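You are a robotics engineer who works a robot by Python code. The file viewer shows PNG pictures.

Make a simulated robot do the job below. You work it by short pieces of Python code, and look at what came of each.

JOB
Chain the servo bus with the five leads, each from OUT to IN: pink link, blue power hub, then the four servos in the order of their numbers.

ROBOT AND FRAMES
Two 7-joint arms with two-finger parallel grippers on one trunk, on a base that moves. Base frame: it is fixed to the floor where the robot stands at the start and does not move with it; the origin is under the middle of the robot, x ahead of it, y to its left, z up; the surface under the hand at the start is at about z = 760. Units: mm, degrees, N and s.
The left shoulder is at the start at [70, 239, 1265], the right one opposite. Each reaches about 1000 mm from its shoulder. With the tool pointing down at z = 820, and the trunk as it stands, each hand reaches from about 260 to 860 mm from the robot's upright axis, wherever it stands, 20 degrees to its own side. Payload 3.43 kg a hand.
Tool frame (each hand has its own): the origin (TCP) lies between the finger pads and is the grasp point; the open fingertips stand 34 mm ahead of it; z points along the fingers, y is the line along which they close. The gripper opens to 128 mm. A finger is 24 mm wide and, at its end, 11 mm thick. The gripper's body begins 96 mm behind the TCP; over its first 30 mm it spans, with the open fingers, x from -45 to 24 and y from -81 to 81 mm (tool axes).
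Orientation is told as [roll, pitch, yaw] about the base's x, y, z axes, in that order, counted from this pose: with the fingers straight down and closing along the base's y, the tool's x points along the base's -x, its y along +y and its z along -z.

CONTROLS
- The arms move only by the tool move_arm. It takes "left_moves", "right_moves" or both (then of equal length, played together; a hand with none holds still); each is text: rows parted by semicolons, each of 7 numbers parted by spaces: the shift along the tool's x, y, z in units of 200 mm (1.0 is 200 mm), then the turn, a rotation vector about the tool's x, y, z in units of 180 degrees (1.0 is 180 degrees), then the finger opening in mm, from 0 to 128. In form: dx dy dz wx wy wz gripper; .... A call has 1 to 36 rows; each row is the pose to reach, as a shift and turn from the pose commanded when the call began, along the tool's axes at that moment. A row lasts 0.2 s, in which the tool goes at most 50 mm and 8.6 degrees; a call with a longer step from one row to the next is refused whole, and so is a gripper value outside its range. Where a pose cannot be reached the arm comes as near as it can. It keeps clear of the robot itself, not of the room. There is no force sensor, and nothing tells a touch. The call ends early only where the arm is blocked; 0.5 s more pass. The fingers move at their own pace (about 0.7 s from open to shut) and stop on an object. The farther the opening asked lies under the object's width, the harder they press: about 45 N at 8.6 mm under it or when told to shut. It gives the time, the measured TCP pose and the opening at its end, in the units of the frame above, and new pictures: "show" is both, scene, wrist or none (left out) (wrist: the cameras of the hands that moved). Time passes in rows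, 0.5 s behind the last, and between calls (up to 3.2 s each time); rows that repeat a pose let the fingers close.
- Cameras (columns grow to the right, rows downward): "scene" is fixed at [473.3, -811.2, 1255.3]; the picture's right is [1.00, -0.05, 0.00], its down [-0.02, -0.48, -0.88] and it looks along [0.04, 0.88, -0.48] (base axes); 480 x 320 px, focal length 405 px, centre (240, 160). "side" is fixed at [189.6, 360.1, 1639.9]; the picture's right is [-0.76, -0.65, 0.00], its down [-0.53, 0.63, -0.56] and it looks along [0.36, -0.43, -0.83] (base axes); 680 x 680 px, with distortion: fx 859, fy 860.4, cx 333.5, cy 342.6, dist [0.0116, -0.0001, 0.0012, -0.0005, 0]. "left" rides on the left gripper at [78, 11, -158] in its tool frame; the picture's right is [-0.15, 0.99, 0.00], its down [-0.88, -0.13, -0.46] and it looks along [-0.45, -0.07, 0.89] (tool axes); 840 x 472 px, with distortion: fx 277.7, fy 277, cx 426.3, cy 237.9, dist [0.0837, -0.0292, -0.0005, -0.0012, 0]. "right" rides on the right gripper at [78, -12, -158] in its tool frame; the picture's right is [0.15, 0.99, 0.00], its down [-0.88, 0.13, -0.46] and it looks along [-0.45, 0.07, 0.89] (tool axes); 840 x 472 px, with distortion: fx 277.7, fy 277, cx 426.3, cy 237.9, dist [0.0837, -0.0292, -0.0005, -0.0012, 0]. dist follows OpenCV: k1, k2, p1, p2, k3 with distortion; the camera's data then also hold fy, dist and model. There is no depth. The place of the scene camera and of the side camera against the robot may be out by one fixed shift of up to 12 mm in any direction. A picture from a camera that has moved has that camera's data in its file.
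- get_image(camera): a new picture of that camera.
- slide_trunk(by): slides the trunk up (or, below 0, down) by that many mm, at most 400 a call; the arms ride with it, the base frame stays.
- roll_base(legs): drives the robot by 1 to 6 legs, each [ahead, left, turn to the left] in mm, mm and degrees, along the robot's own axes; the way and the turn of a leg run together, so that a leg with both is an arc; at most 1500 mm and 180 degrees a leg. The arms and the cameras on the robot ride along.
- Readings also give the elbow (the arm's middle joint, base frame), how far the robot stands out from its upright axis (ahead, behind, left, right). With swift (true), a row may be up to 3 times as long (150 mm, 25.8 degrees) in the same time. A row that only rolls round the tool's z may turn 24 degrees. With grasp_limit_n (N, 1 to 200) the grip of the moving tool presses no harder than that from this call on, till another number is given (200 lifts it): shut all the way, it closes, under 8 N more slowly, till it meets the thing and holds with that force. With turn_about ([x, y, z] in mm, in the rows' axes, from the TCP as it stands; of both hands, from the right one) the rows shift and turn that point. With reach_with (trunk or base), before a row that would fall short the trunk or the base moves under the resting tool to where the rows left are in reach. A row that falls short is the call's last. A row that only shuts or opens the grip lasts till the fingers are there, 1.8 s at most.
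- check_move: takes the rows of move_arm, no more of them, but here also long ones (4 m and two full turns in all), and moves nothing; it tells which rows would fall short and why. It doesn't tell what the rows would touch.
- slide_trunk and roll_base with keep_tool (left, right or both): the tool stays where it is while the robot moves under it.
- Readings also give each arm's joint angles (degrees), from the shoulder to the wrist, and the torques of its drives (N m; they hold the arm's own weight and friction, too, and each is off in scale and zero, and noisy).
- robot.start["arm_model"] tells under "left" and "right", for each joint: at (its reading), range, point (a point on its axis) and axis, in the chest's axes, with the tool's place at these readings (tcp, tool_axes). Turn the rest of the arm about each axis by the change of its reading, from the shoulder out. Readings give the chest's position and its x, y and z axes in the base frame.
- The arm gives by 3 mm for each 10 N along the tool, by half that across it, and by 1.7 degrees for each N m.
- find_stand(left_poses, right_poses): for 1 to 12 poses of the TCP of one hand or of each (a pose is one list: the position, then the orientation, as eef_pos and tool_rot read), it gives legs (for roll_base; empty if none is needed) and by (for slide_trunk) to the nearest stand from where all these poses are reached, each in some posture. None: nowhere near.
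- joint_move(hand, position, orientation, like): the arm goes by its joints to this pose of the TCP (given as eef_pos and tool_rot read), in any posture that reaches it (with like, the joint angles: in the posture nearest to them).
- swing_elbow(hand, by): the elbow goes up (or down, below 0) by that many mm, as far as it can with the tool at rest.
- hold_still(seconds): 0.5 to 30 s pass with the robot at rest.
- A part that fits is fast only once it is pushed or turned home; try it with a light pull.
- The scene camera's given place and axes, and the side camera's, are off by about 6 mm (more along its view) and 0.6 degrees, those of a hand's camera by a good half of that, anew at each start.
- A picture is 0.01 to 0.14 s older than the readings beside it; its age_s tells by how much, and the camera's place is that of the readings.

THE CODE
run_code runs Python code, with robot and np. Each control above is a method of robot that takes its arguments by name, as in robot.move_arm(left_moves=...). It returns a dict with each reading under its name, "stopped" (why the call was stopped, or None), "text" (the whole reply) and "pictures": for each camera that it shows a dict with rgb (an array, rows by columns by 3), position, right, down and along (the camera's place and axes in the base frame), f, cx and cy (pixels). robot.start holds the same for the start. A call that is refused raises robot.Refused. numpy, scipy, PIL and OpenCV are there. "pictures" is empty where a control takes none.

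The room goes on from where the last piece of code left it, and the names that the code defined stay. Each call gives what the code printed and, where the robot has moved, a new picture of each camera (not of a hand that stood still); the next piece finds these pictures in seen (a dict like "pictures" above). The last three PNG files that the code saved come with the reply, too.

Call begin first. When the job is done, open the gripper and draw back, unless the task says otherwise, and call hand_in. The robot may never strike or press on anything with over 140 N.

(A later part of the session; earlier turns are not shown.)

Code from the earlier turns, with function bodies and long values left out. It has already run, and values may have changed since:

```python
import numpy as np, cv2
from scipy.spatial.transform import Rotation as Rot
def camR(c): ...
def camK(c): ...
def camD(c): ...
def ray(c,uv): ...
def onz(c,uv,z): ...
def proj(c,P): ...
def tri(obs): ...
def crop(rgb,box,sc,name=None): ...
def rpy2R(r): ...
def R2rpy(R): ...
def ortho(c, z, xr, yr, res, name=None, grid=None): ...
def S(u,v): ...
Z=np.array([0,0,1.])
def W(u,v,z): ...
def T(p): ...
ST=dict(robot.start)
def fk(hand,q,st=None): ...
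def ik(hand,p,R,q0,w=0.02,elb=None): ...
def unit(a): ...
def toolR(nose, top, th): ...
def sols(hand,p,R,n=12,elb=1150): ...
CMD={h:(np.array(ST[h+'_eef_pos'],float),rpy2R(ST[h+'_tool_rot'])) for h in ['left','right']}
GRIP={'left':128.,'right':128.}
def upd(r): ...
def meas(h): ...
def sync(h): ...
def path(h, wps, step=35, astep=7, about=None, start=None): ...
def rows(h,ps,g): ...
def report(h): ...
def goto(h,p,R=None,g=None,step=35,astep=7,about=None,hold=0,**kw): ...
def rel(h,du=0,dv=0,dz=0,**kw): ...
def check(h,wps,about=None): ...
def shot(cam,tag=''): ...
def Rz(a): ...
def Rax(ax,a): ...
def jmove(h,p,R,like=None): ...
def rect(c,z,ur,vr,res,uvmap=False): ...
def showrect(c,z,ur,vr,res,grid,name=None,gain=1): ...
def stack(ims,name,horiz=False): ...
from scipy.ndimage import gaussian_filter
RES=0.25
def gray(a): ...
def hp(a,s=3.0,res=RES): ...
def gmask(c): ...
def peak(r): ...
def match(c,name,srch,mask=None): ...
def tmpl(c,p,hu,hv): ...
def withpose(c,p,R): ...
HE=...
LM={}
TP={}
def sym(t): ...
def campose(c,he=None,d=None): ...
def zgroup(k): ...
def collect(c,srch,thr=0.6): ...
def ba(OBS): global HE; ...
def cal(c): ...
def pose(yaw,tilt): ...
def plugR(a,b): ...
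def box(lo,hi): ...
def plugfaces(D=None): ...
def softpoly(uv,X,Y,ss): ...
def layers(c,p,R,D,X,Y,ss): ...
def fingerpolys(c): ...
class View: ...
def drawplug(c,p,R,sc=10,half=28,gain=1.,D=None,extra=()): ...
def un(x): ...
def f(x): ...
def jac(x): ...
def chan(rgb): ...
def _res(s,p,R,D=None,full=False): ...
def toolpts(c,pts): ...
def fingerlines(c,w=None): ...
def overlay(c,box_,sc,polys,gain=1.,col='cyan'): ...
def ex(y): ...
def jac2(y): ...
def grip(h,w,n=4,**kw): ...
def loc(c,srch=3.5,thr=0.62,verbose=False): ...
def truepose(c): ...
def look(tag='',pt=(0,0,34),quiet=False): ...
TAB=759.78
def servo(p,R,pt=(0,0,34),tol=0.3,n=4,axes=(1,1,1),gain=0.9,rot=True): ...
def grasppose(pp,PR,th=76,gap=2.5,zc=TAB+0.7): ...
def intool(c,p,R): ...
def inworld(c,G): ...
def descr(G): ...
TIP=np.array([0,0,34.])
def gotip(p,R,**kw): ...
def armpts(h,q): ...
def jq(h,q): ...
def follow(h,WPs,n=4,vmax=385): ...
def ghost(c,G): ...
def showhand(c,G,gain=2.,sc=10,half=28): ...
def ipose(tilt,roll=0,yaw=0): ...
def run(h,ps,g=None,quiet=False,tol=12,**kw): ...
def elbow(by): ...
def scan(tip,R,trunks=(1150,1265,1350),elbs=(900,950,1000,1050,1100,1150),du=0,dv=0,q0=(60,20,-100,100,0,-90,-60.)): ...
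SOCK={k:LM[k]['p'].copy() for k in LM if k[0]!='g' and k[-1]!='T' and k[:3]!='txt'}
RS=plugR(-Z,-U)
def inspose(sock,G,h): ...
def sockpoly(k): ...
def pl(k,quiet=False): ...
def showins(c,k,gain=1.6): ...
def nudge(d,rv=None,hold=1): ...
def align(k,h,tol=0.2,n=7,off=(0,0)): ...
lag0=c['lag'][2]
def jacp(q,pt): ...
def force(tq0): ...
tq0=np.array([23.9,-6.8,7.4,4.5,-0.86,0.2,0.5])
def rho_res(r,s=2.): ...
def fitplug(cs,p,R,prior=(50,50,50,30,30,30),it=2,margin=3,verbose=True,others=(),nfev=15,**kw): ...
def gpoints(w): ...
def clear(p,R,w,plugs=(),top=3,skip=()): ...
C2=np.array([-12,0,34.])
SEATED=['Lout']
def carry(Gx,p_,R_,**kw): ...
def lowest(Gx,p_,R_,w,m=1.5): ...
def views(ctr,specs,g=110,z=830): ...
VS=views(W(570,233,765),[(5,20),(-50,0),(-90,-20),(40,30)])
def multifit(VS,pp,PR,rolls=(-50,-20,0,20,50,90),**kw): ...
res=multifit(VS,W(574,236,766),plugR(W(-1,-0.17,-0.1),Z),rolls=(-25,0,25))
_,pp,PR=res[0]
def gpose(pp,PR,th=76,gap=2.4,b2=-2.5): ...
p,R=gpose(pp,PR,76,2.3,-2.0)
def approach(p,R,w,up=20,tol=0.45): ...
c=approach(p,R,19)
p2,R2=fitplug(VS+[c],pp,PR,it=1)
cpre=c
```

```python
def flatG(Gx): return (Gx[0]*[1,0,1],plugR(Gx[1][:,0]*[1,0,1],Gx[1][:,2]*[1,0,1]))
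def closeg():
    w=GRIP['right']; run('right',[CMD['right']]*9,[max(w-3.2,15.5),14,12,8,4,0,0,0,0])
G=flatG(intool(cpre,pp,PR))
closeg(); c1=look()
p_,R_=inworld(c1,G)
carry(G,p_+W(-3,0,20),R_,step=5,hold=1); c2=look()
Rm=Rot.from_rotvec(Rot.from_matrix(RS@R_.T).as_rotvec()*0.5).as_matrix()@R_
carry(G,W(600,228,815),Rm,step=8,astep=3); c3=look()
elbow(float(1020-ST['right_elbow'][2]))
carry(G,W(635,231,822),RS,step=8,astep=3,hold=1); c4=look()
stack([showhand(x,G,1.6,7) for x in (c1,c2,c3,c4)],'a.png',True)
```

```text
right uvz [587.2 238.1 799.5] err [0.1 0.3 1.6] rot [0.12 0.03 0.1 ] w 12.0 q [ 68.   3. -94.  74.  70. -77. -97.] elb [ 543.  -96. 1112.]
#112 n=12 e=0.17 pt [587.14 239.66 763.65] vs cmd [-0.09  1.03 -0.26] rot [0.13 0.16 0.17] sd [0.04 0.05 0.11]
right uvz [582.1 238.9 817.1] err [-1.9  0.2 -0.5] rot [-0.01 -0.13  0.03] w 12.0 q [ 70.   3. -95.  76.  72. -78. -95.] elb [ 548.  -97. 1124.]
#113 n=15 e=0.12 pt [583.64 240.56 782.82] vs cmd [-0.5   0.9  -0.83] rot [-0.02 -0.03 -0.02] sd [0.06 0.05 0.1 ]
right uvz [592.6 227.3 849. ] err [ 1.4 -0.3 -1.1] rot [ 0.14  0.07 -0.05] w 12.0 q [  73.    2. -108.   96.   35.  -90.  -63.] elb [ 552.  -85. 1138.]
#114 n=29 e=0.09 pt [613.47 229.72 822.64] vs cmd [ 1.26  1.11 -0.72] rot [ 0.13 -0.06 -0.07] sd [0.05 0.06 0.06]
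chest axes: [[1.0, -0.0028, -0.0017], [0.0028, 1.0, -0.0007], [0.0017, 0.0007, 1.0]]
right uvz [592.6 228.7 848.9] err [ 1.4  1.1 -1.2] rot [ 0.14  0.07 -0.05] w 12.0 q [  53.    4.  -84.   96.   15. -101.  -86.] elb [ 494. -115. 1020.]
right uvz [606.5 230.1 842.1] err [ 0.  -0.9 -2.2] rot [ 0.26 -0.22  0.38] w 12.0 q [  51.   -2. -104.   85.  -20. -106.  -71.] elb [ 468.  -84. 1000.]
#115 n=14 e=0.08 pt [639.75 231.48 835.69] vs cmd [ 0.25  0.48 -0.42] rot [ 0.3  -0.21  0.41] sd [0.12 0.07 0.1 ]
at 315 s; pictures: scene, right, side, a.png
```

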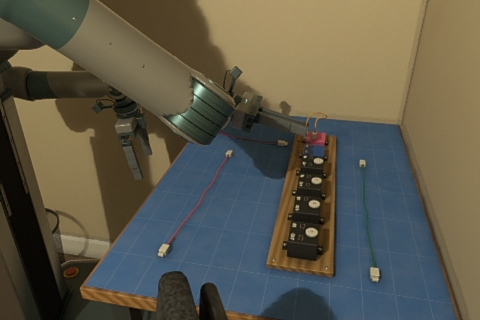

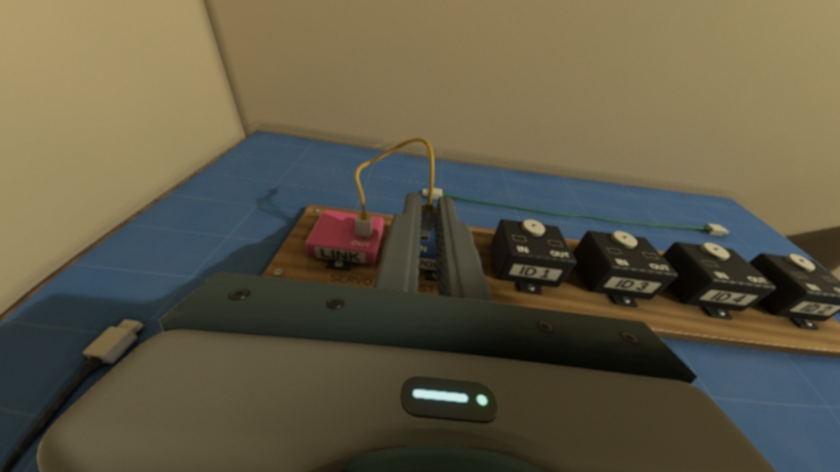

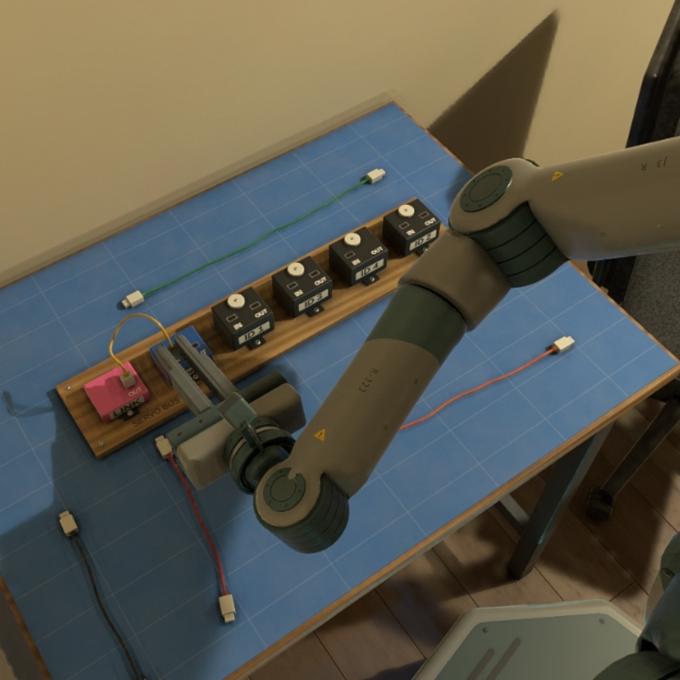

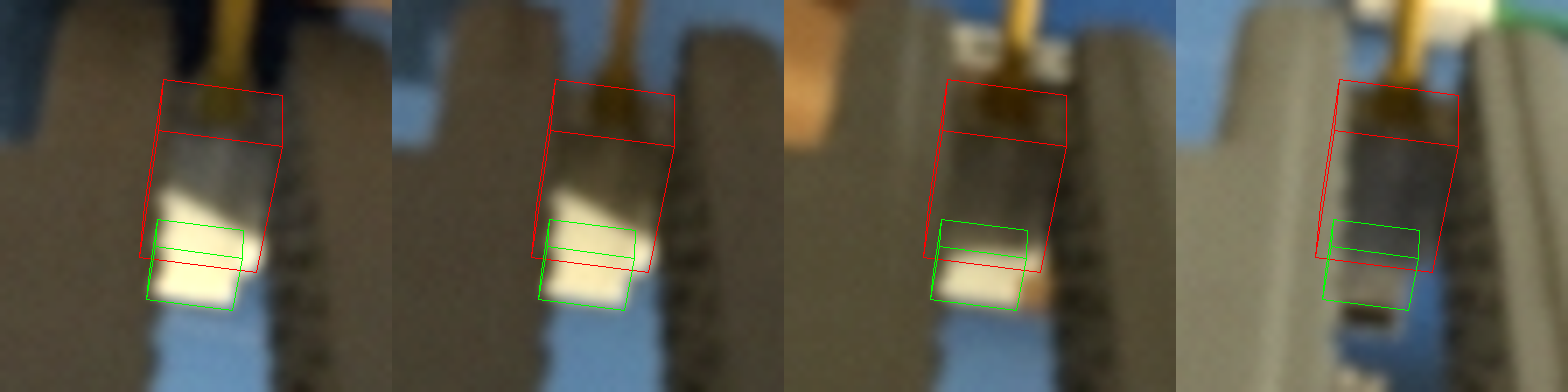

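```python
def insert(k,off=(0.4,0)):
    global tq0,lag0
    carry(G,W(*SOCK[k])+W(off[0],off[1],14),RS,step=6,astep=3,hold=1)
    c=align(k,10.3,off=off); i0=showins(c,k); i0.save('a.png')
    tq0=np.array(ST['right_joint torques']); lag0=c['lag'][2]; ok=False; hp_=99
    for i in range(26):
        h=c['sh'][2]
        lat=(np.array(off)-c['nose'][:2])*0.5 if h>8.3 else np.zeros(2)
        nudge((lat[0],lat[1],-1.2)); c=pl(k,quiet=True); F=force(tq0); ex_=c['lag'][2]-lag0
        print('  #%d n=%d du %5.2f dv %5.2f h %5.2f lag %4.1f Fz %5.1f'%(c['id'],c['n'],*c['nose'][:2],c['sh'][2],ex_,F[2]),'w',ST['right_gripper_width'])
        if c['sh'][2]>6.2 and ex_>2.6: print('NOT ENTERING'); break
        if ex_>5.3 or F[2]>24: ok=c['sh'][2]<0.9; break
    stack([i0,showins(c,k)],'a.png',True)
    if not ok:
        nudge((0,0,max(0,c['lag'][2]-lag0-1))); print('NOT SEATED'); return False
    h0=c['sh'][2]
    nudge((0,0,c['lag'][2]-lag0+3.0)); c=pl(k,quiet=True); print('  pull: h %.2f (was %.2f) Fz %.1f'%(c['sh'][2],h0,force(tq0)[2]))
    ok=c['sh'][2]-h0<0.4
    nudge((0,0,-5.5)); c=pl(k,quiet=True); nudge((0,0,2.3)); c=pl(k,quiet=True); print('  rest: h %.2f Fz %.1f'%(c['sh'][2],force(tq0)[2]))
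    return ok
def release(k,w=19):
    run('right',[CMD['right']]*6,[8,12,16,w-1,w,w],quiet=True)
    goto('right',CMD['right'][0]-CMD['right'][1][:,2]*28+Z*2,step=6,hold=1)
    if k not in SEATED: SEATED.append(k)
    c=look(); drawplug(c,W(*SOCK[k]),RS,10,40,1.3).save('b.png'); return c
if insert('Pin'): release('Pin')
```

```text
right uvz [628.4 231.1 827.8] err [ 0.2 -0.1 -0.5] rot [ 0.29 -0.12  0.48] w 12.0 q [  51.   -2. -104.   80.  -20. -101.  -70.] elb [465. -86. 998.]
 #116 n=13 nose du,dv  0.61  0.70  shoulder h 13.08 rot [ 0.33 -0.09  0.42] lag [ 0.2   0.66 -0.92] tq [24.19, -6.4, 8.02, 3.98, -0.94, 0.15, 0.41] 12.0
 #117 n=13 nose du,dv  0.10  1.83  shoulder h 11.84 rot [ 0.26 -0.08 -0.11] lag [-0.19  2.22  0.07] tq [24.11, -4.81, 8.25, 5.2, -0.95, 0.03, 0.48] 12.0
 #118 n=13 nose du,dv  0.29 -0.02  shoulder h 10.42 rot [ 0.26 -0.08 -0.09] lag [-0.18  1.83 -0.12] tq [25.31, -5.24, 8.05, 4.22, -0.75, 0.11, 0.48] 12.0
  #119 n=13 du  0.14 dv -0.46 h  9.31 lag  0.1 Fz   0.0 w 12.0
  #120 n=13 du  0.43 dv  0.24 h  8.19 lag  0.2 Fz  -0.3 w 12.0
  #121 n=12 du  0.45 dv  0.05 h  6.73 lag -0.1 Fz   1.4 w 12.0
  #122 n=12 du  0.47 dv -0.01 h  6.15 lag  0.5 Fz   3.1 w 12.0
  #123 n=13 du  0.44 dv -0.10 h  5.68 lag  1.3 Fz   4.2 w 12.0
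  #124 n=13 du  0.48 dv -0.15 h  4.80 lag  1.6 Fz   5.2 w 12.0
  #125 n=13 du  0.45 dv -0.03 h  4.25 lag  2.2 Fz   7.0 w 12.0
  #126 n=13 du  0.43 dv  0.11 h  3.60 lag  2.8 Fz   8.7 w 12.0
  #127 n=14 du  0.39 dv  0.16 h  1.85 lag  2.2 Fz   7.4 w 12.0
  #128 n=14 du  0.36 dv  0.18 h  0.81 lag  2.4 Fz   7.0 w 11.7
  #129 n=13 du  0.34 dv  0.17 h  0.12 lag  2.9 Fz   7.2 w 11.7
  #130 n=12 du  0.37 dv  0.23 h -0.03 lag  3.9 Fz   9.7 w 11.7
  #131 n=14 du  0.37 dv  0.18 h -0.11 lag  5.1 Fz  12.9 w 11.7
  #132 n=14 du  0.40 dv  0.18 h -0.15 lag  6.2 Fz  15.1 w 11.7
  pull: h -0.10 (was -0.15) Fz -2.7
  rest: h 0.02 Fz 2.4
right uvz [602.3 230.1 821.8] err [ 1.   0.1 -1.1] rot [0.04 0.19 0.17] w 19.0 q [  49.   -2. -104.   81.  -21. -104.  -70.] elb [456. -80. 990.]
#136 n=15 e=0.14 pt [634.91 230.8  813.79] vs cmd [ 0.63  1.01 -0.91] rot [0.13 0.23 0.22] sd [0.08 0.07 0.08]
at 331 s; pictures: scene, right, side, a.png, b.png
```

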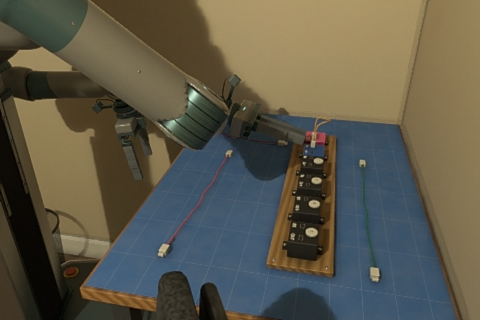

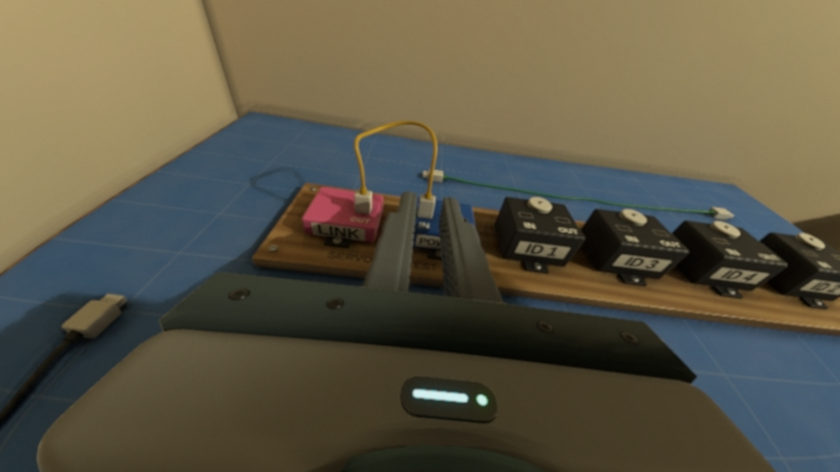

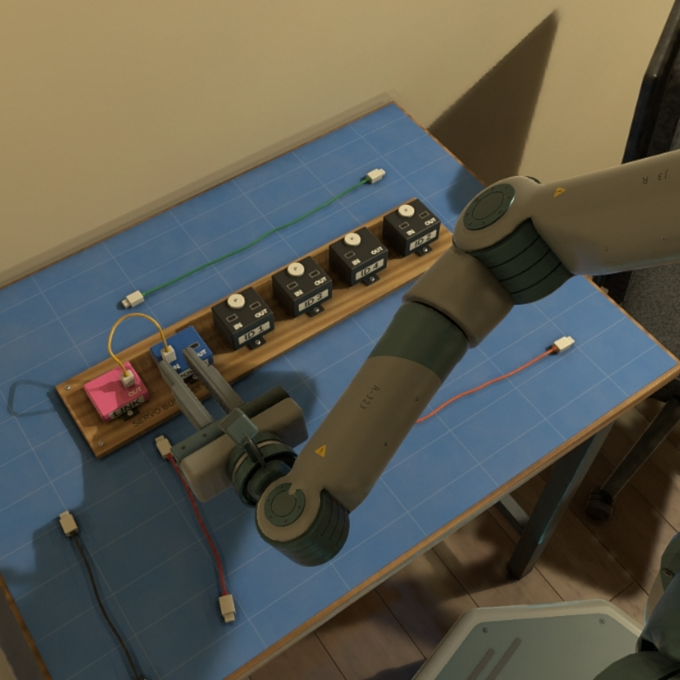

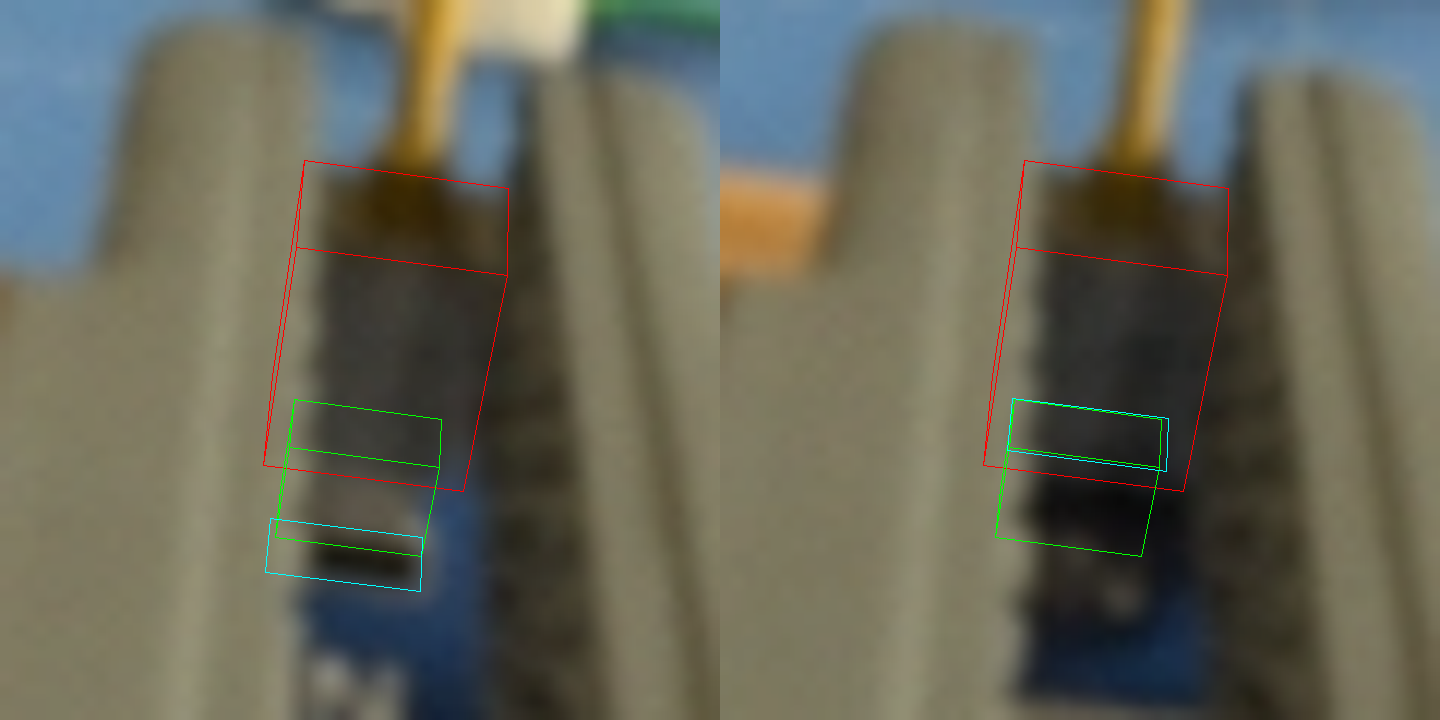

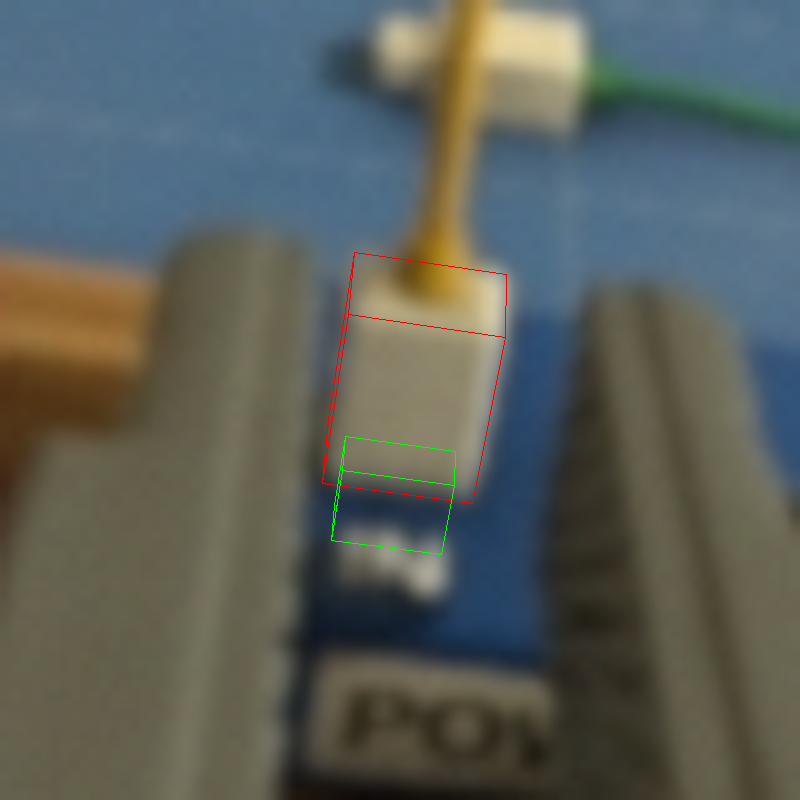

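```python
gotip(W(580,235,870),pose(0,55),step=15,astep=4)
elbow(80)
gotip(W(540,270,850),pose(-60,5),g=60,step=20,astep=5,hold=1)
VS=views(W(565,287,765),[(-90,-15),(-140,0),(-180,0)],g=90,z=825)
c=VS[-1]; showrect(c,765,(350,620),(220,440),0.25,20,'b.png',1.3)
```

```text
right uvz [551.  235.2 889.2] err [-1.1  0.2 -0.3] rot [ 0.23 -0.    0.04] w 19.0 q [  51.   -1.  -91.  101.   -3. -113.  -81.] elb [ 475.  -86. 1009.]
chest axes: [[1.0, -0.0028, -0.0018], [0.0028, 1.0, -0.0011], [0.0018, 0.0011, 1.0]]
right uvz [550.2 236.2 888.1] err [-1.9  1.2 -1.4] rot [ 0.4  -0.3   0.29] w 19.0 q [  64.   -3. -105.  101.   14. -112.  -63.] elb [ 521.  -60. 1080.]
right uvz [538.7 273.9 881.9] err [ 0.2  1.3 -2. ] rot [0.22 0.01 0.42] w 59.6 q [  65.   -4.  -80.   79.   60. -100.  -27.] elb [ 519.  -49. 1100.]
right uvz [560.  284.7 859. ] err [-0.2  1.2  0. ] rot [-0.    0.1   0.21] w 89.8 q [  52.   -8.  -61.   73.   42. -105.   78.] elb [ 470.  -38. 1031.]
at 344 s; pictures: scene, right, side, b.png
```

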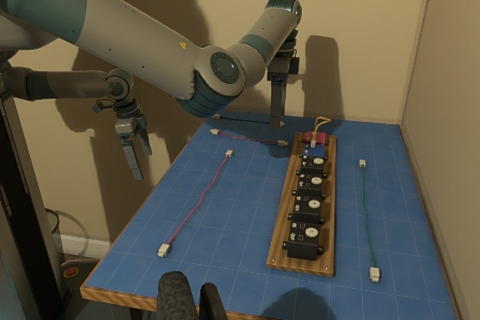

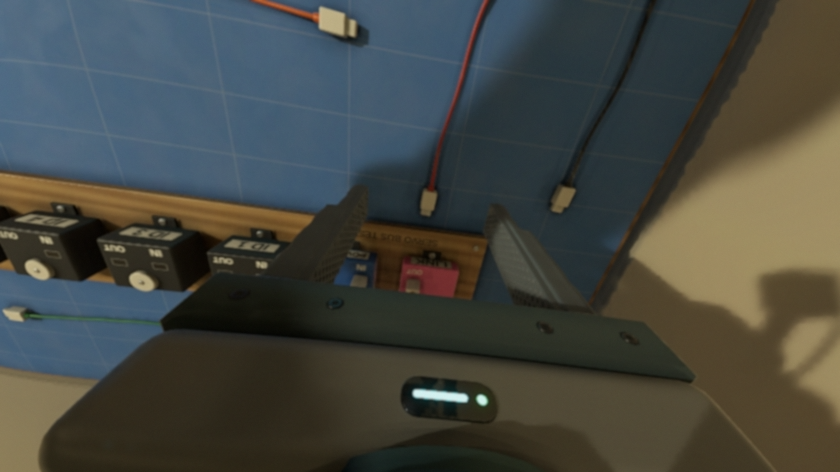

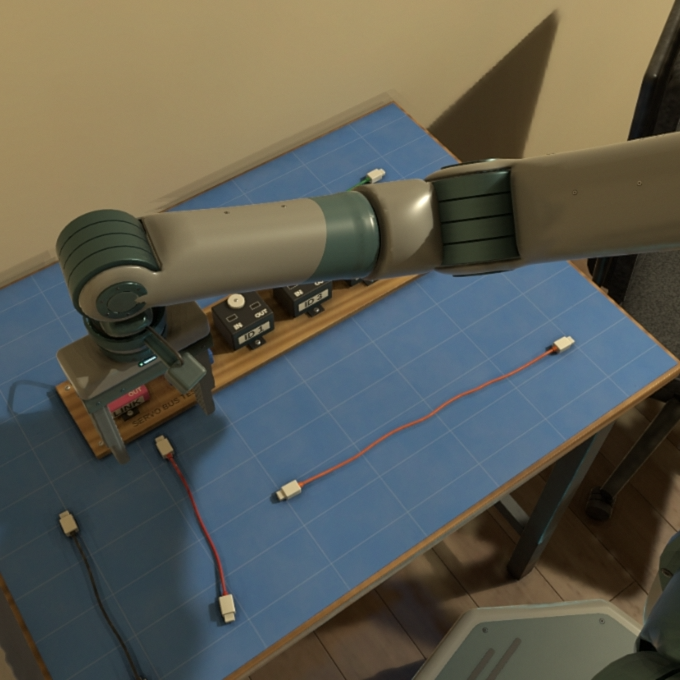

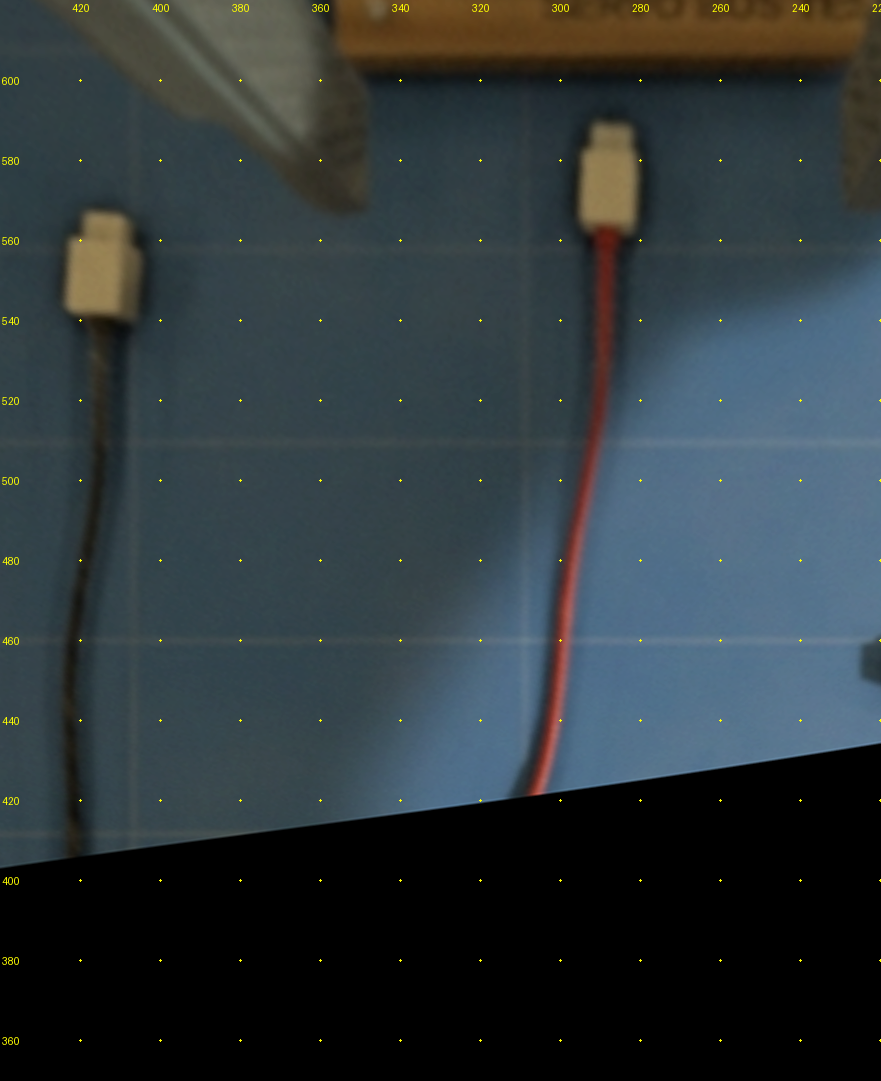

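```python
pp,PR=fitplug(VS,W(581,287.5,764.7),plugR(W(1,-0.03,0),Z),prior=(10,10,10,.01,.01,20))
i0=[drawplug(x,pp,PR,6,28,1.3) for x in VS]
elbow(70)
p,R=grasppose(pp,PR,76,2.4); print(clear(p,R,20,[(pp,PR)],4))
c=approach(p,R,20); cpre=c
descr(intool(c,pp,PR))
stack(i0+[drawplug(c,pp,PR,6,28,1.5,extra=fingerlines(c))],'a.png',True)
```

```text
plug [580.73 287.58 764.44] a [ 1.   -0.05  0.  ] b [-0.  0.  1.] rms 1.33 sd [0.04 0.05 0.11 0.01 0.01 0.18]
chest axes: [[1.0, -0.0028, -0.0021], [0.0028, 1.0, -0.0009], [0.0021, 0.0009, 1.0]]
right uvz [560.2 284.2 859.1] err [-0.   0.8  0.1] rot [0.1  0.1  0.21] w 89.8 q [ 65.  -3. -81.  74.  63. -92.  89.] elb [ 522.  -54. 1104.]
[(0.7, 'table'), (3.5, 'plug0'), (21.6, 'board'), (42.6, 'Ltab')]
right uvz [553.  290.7 816.4] err [-0.7  1.8  0.6] rot [0.11 0.19 0.02] w 19.7 q [ 62.  -5. -89.  77.  49. -89. 100.] elb [ 510.  -46. 1080.]
  servo #140 n=9 err [ 0.4  -1.89  0.3 ] rot [-0.18 -0.14 -0.09]
  servo #141 n=9 err [ 0.39 -0.82  0.47] rot [-0.22 -0.12 -0.09]
  servo #142 n=9 err [-0.59  0.28  0.64] rot [-0.22 -0.12 -0.07]
  servo #143 n=9 err [-0.35 -0.35 -0.18] rot [-0.23 -0.11 -0.08]
  servo #144 n=4 err [ 0.76  0.39 -1.8 ] rot [-0.2  -0.08 -0.08]
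  servo #145 n=6 err [-0.27 -0.2  -0.94] rot [-0.22 -0.08 -0.1 ]
  servo #146 n=7 err [-0.32 -0.04 -0.93] rot [-0.19 -0.13 -0.06]
  servo #147 n=4 err [0.67 0.31 0.23] rot [-0.2  -0.11 -0.05]
  servo #148 n=3 err [0.11 0.49 0.44] rot [-0.16 -0.07 -0.07]
  servo #149 n=6 err [-0.63 -0.35 -0.37] rot [-0.17 -0.14 -0.06]
in hand: pos [-13.21  -0.39  36.54] th 76.15 a_y -0.06 b_y 0.17 C2(a,w,b) [-1.78  0.38  2.18] C1 [-25.08   0.37  -3.56]
at 354 s; pictures: scene, right, side, a.png
```

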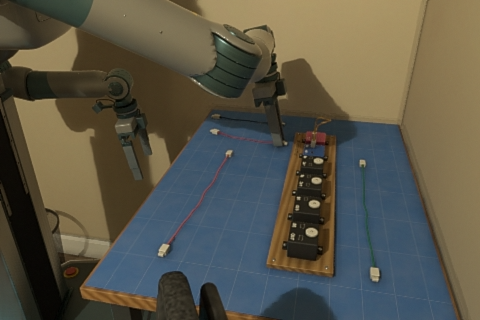

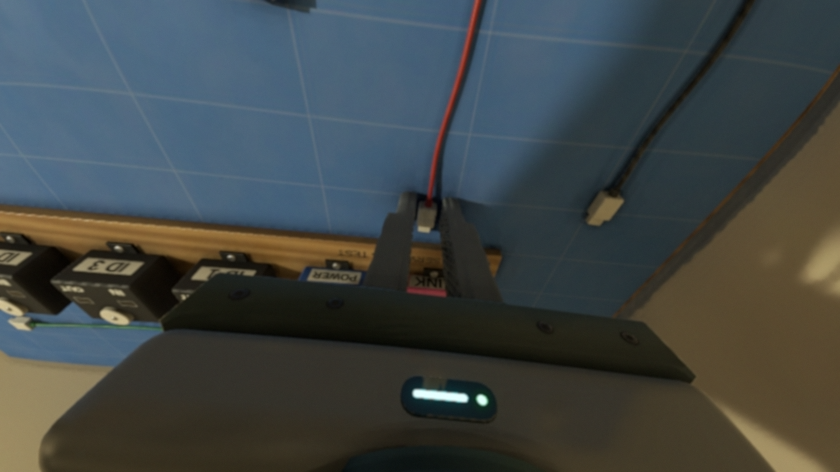

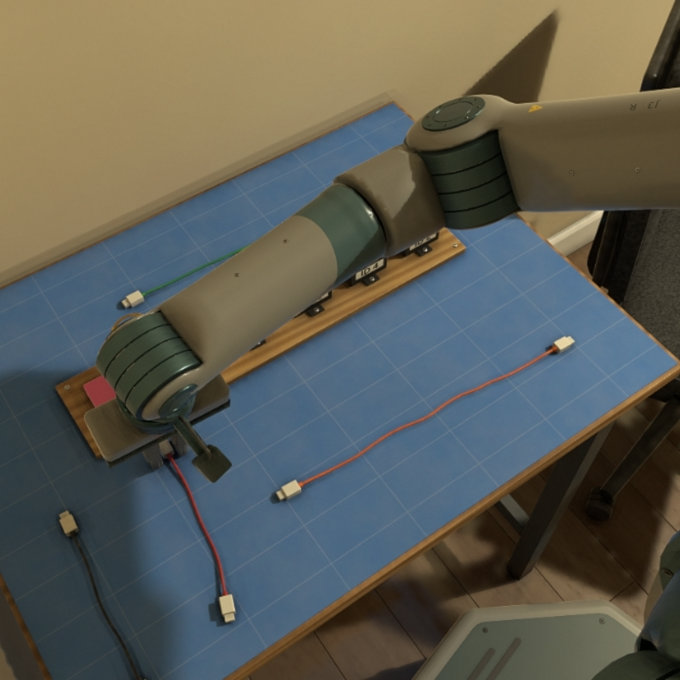

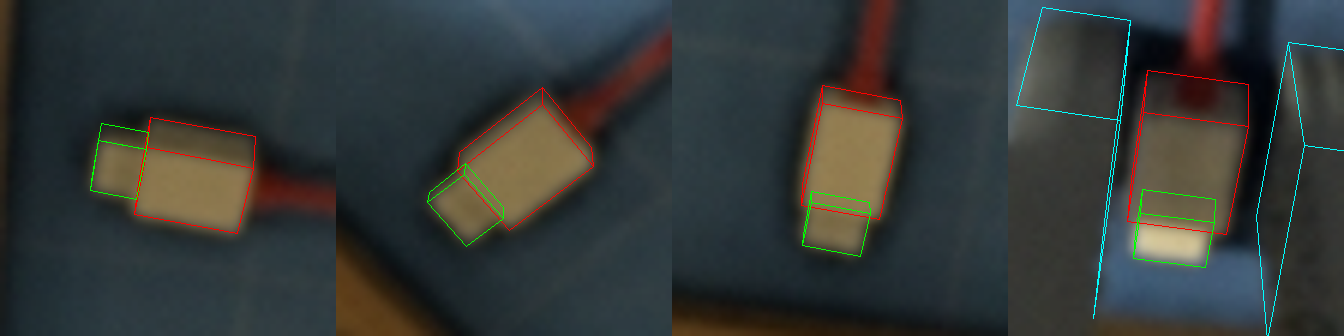

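```python
gk=[k for k in LM if k[0]=='g']; ij=np.array([[int(x) for x in k[1:].split('_')] for k in gk]); Pg=np.array([LM[k]['p'][:2] for k in gk])
A=np.c_[np.ones(len(ij)),ij]; co=np.linalg.lstsq(A,Pg,rcond=None)[0]; e=Pg-A@co; print(co,e.std(0),np.abs(e).max(0),len(gk))
for i in range(11):
    for j in range(7):
        k='g%d_%d'%(i,j); q=np.array([1,i,j])@co
        if k not in LM and not(590<q[0]<725 and -190<q[1]<365): LM[k]=dict(p=np.r_[q,TAB],t='x')
x=np.arange(-10,10.01,RES)
for nm,sg in(('xn',0.5),('x',0.9)):
    g=np.exp(-x**2/2/sg**2); cr=np.maximum(g[:,None],g[None,:]); TP[nm]=(cr-gaussian_filter(cr,3/RES)).astype(np.float32)
_match=match
def match(c,name,srch,mask=None):
    L=LM[name]
    if name[0]=='g': L['t']='xn' if np.linalg.norm(W(*L['p'])-c['position'])<210 else 'x'
    return _match(c,name,srch,mask)
rel('right',du=-0.5,dz=-0.2,hold=1)
c=look(); cpre=c; descr(intool(c,pp,PR))
G=flatG(intool(cpre,pp,PR)); closeg(); c1=look(); showhand(c1,G,1.6).save('a.png')
# plan of attitudes
def att(head,e,rho):
    # cable exit heading/elevation, roll about the plug axis
    ex_=W(np.cos(np.radians(head))*np.cos(np.radians(e)),np.sin(np.radians(head))*np.cos(np.radians(e)),np.sin(np.radians(e)))
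    b=W(-np.cos(np.radians(head))*np.sin(np.radians(e)),-np.sin(np.radians(head))*np.sin(np.radians(e)),np.cos(np.radians(e)))
    return plugR(-ex_,Rax(ex_,rho)@b)
print(T(att(-90,90,90).T),T(RS.T))
for head,e,rho,P in [(-130,5,0,(565,225,785)),(-95,15,10,(570,205,790)),(-90,35,35,(585,200,800)),(-90,60,65,(605,199,808)),(-90,90,90,(625,199,806))]:
    R_=att(head,e,rho); R=R_@G[1].T; p=W(*P)-R@G[0]; q,er=ik('right',p,R,np.array([55,5,-90,85,20,-90,0.]),w=0.001,elb=1040)
    print(T(R[:,2]),clear(p,R,13),q.round(),er.round(1))
```

```text
[[ 359.72 -190.18]
 [  49.98    0.  ]
 [   0.01   99.93]] [0.36 0.16] [0.78 0.38] 39
right uvz [558.6 289.  797.1] err [ 0.4  1.3 -0.4] rot [0.1  0.09 0.02] w 19.7 q [ 61.  -5. -90.  75.  48. -87.  99.] elb [ 503.  -48. 1072.]
#150 n=9 e=0.18 pt [566.15 288.45 763.94] vs cmd [-0.25  1.18 -0.56] rot [0.24 0.07 0.1 ] sd [0.07 0.07 0.1 ]
in hand: pos [-14.3   -0.16  37.02] th 76.08 a_y -0.10 b_y 0.23 C2(a,w,b) [-2.96  0.15  2.38] C1 [-26.25   0.13  -3.39]
right uvz [558.7 289.  796.6] err [ 0.5  1.3 -0.9] rot [ 0.09 -0.2   0.12] w 11.6 q [ 61.  -5. -90.  75.  47. -87.  99.] elb [ 501.  -48. 1068.]
#151 n=9 e=0.12 pt [566.4  288.42 763.52] vs cmd [ 0.01  1.15 -0.98] rot [ 0.14 -0.28  0.11] sd [0.07 0.07 0.1 ]
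[[-0.  0. -1.]
 [-0. -1. -0.]
 [-1.  0.  0.]] [[ 0.  0. -1.]
 [-0. -1.  0.]
 [-1.  0.  0.]]
[ 0.1   0.12 -0.99] [(24.1, 'table'), (29.9, 'board'), (47.1, 'Ptab')] [ 56.  10. -79.  92.  50. -89.  42.] 0.0
[ 0.17 -0.03 -0.99] [(29.5, 'board'), (30.3, 'table'), (41.3, 'Ptab')] [ 56.   7. -78.  91.  46. -98.   4.] 0.0
[ 0.56 -0.26 -0.79] [(35.3, 'table'), (37.6, 'board'), (42.3, 'P')] [  56.   -1.  -90.   88.   26. -113.   -7.] 0.0
[ 0.88 -0.23 -0.41] [(33.4, 'board'), (35.9, 'table'), (36.8, 'P')] [  64.   -9. -118.   85.   19. -115.  -16.] 0.3
[ 0.97 -0.   -0.24] [(21.2, 'P'), (26.3, '1'), (29.1, 'Pin')] [  59.   -2. -119.   88.   -7. -110.  -57.] 0.0
at 356 s; pictures: scene, right, side, a.png
```

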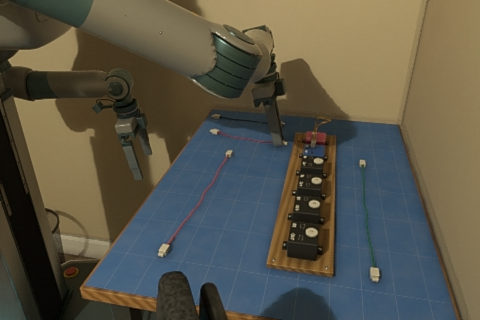

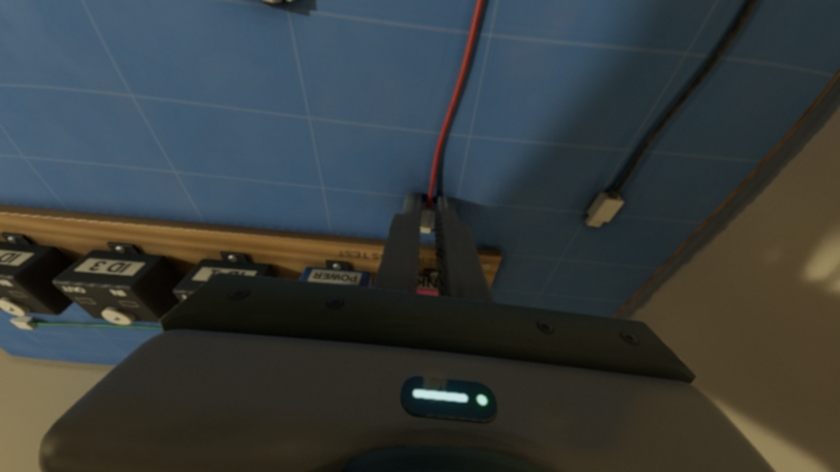

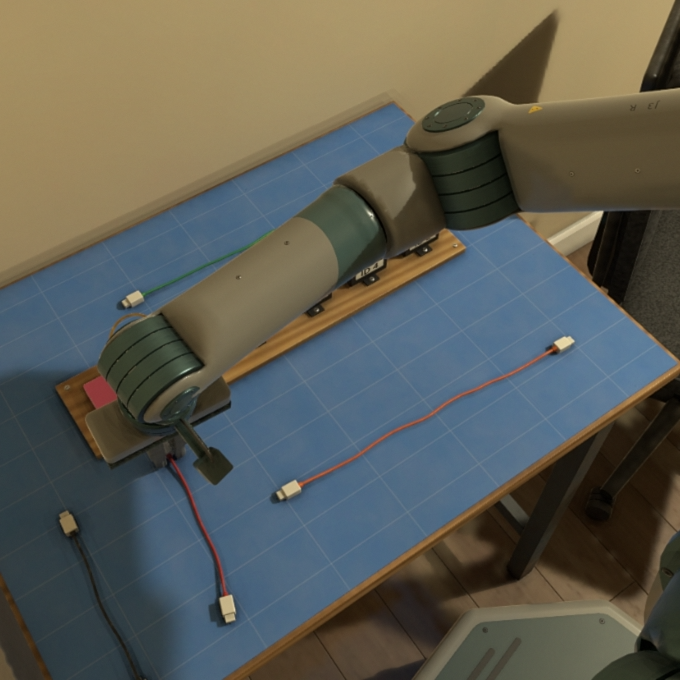

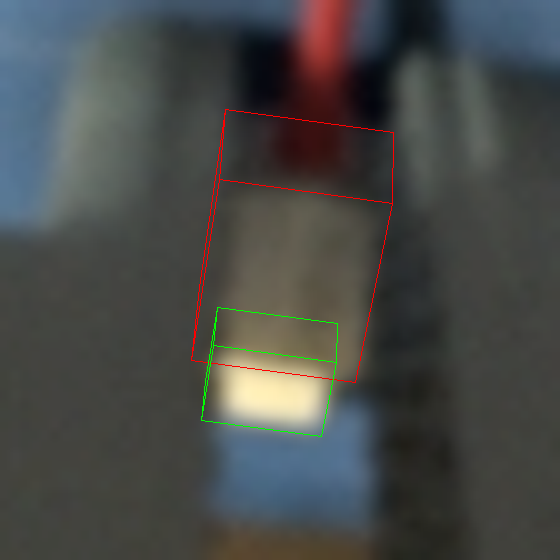

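```python
G=flatG(intool(c1,pp,PR)); descr(G)
def planatt(PL,q0=(55,5,-90,85,20,-90,0.),elb=1050):
    for head,e,rho,P in PL:
        R_=att(head,e,rho); R=R_@G[1].T; p=W(*P)-R@G[0]; q,er=ik('right',p,R,np.array(q0,float),w=0.001,elb=elb)
        print(T(R[:,2]),clear(p,R,13),q.round(),er.round(1))
PL=[(-130,5,0,(565,225,782)),(-100,5,20,(570,205,786)),(-85,15,45,(585,200,792)),(-80,40,65,(600,199,800)),(-85,68,82,(612,199,804)),(-90,90,90,(625,199,805))]
planatt(PL); print(ST['chest position'])
```

```text
in hand: pos [-14.13  -0.    36.64] th 75.73 a_y -0.00 b_y 0.00 C2(a,w,b) [-2.72  0.    2.04] C1 [-25.98   0.    -3.88]
[ 0.1   0.12 -0.99] [(20.6, 'table'), (28.0, 'board'), (46.2, 'Ptab')] [ 57.  10. -82.  92.  52. -86.  43.] 0.0
[ 0.36  0.11 -0.93] [(18.9, 'table'), (27.2, 'board'), (41.9, 'Ptab')] [ 58.  12. -89. 101.  37. -89.  20.] 0.0
[ 0.68  0.12 -0.73] [(22.4, 'table'), (26.2, 'board'), (37.9, 'P')] [  59.   10. -102.  105.   14.  -95.    9.] 0.0
[ 0.88  0.08 -0.47] [(20.1, 'table'), (21.6, 'board'), (34.5, '1')] [  60.    4. -113.  100.    0. -104.  -10.] 0.0
[ 0.96  0.05 -0.28] [(18.6, 'table'), (28.0, 'P'), (28.7, '1')] [  60.   -1. -121.   93.   -5. -110.  -33.] 0.0
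[ 0.97 -0.   -0.25] [(20.0, 'P'), (26.0, '1'), (28.4, 'Pin')] [  60.   -3. -121.   88.   -4. -110.  -55.] 0.0
[36.5, -0.1, 1274.4]
at 356 s; pictures: none, as the robot has not moved
```

```python
p_,R_=inworld(c1,G); carry(G,p_+W(-3,-3,15),R_,step=5)
snaps=[]
for head,e,rho,P in PL:
    carry(G,W(*P),att(head,e,rho),step=12,astep=4); snaps.append(shot('scene'))
carry(G,W(*SOCK['Pout'])+W(0.4,0,14),RS,step=6,hold=2); snaps.append(shot('scene')); cs_=shot('side')
ims=[crop(x['rgb'],(210,100,350,200),4) for x in snaps[1:]]
stack([stack(ims[:3],'a.png',True),stack(ims[3:],'a.png',True)],'a.png')
c=look(); crop(c['rgb'],(320,100,560,300),4,'b.png')
```

```text
right uvz [555.9 285.2 812.2] err [ 0.9 -0.5  0.7] rot [-0.06  0.07  0.01] w 11.6 q [ 62.  -4. -89.  77.  48. -89. 100.] elb [ 508.  -49. 1074.]
right uvz [552.8 209.9 813.8] err [ 0.6  0.1 -2.1] rot [ 0.37  0.08 -0.24] w 11.6 q [ 67.  11. -95.  93.  59. -76.  51.] elb [ 555. -153. 1104.]
right uvz [554.7 187.8 816.2] err [-1.1  0.7 -1.8] rot [ 0.19 -0.07  0.12] w 11.6 q [  73.   10. -108.  102.   46.  -77.   35.] elb [ 565. -147. 1141.]
right uvz [563.2 181.6 819. ] err [-0.6 -0.4 -0.8] rot [0.43 0.08 0.15] w 11.6 q [  76.    3. -123.  106.   27.  -88.   31.] elb [ 561. -100. 1152.]
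right uvz [574.1 186.4 824.7] err [ 1.2  1.  -0.3] rot [ 0.13 -0.05  0.15] w 11.6 q [  76.   -6. -134.  101.   20. -101.   14.] elb [ 536.  -39. 1147.]
right uvz [581.4 191.5 824. ] err [ 0.7 -0.4 -2.7] rot [0.4  0.04 0.29] w 11.6 q [  71.   -9. -136.   94.   13. -109.  -15.] elb [ 513.  -19. 1113.]
right uvz [593.2 199.2 825.7] err [ 0.2  0.2 -2. ] rot [0.35 0.03 0.17] w 11.6 q [  68.   -9. -133.   89.   11. -110.  -40.] elb [ 508.  -20. 1102.]
right uvz [624.3 198.8 827.3] err [-0.4 -0.4 -1.5] rot [ 0.42 -0.07  0.26] w 11.6 q [  68.   -6. -130.   86.    8. -106.  -44.] elb [ 511.  -39. 1095.]
#160 n=19 e=0.12 pt [657.32 199.42 818.92] vs cmd [-0.27  0.28 -1.47] rot [ 0.46 -0.01  0.26] sd [0.06 0.06 0.05]
at 376 s; pictures: scene, right, side, a.png, b.png
```

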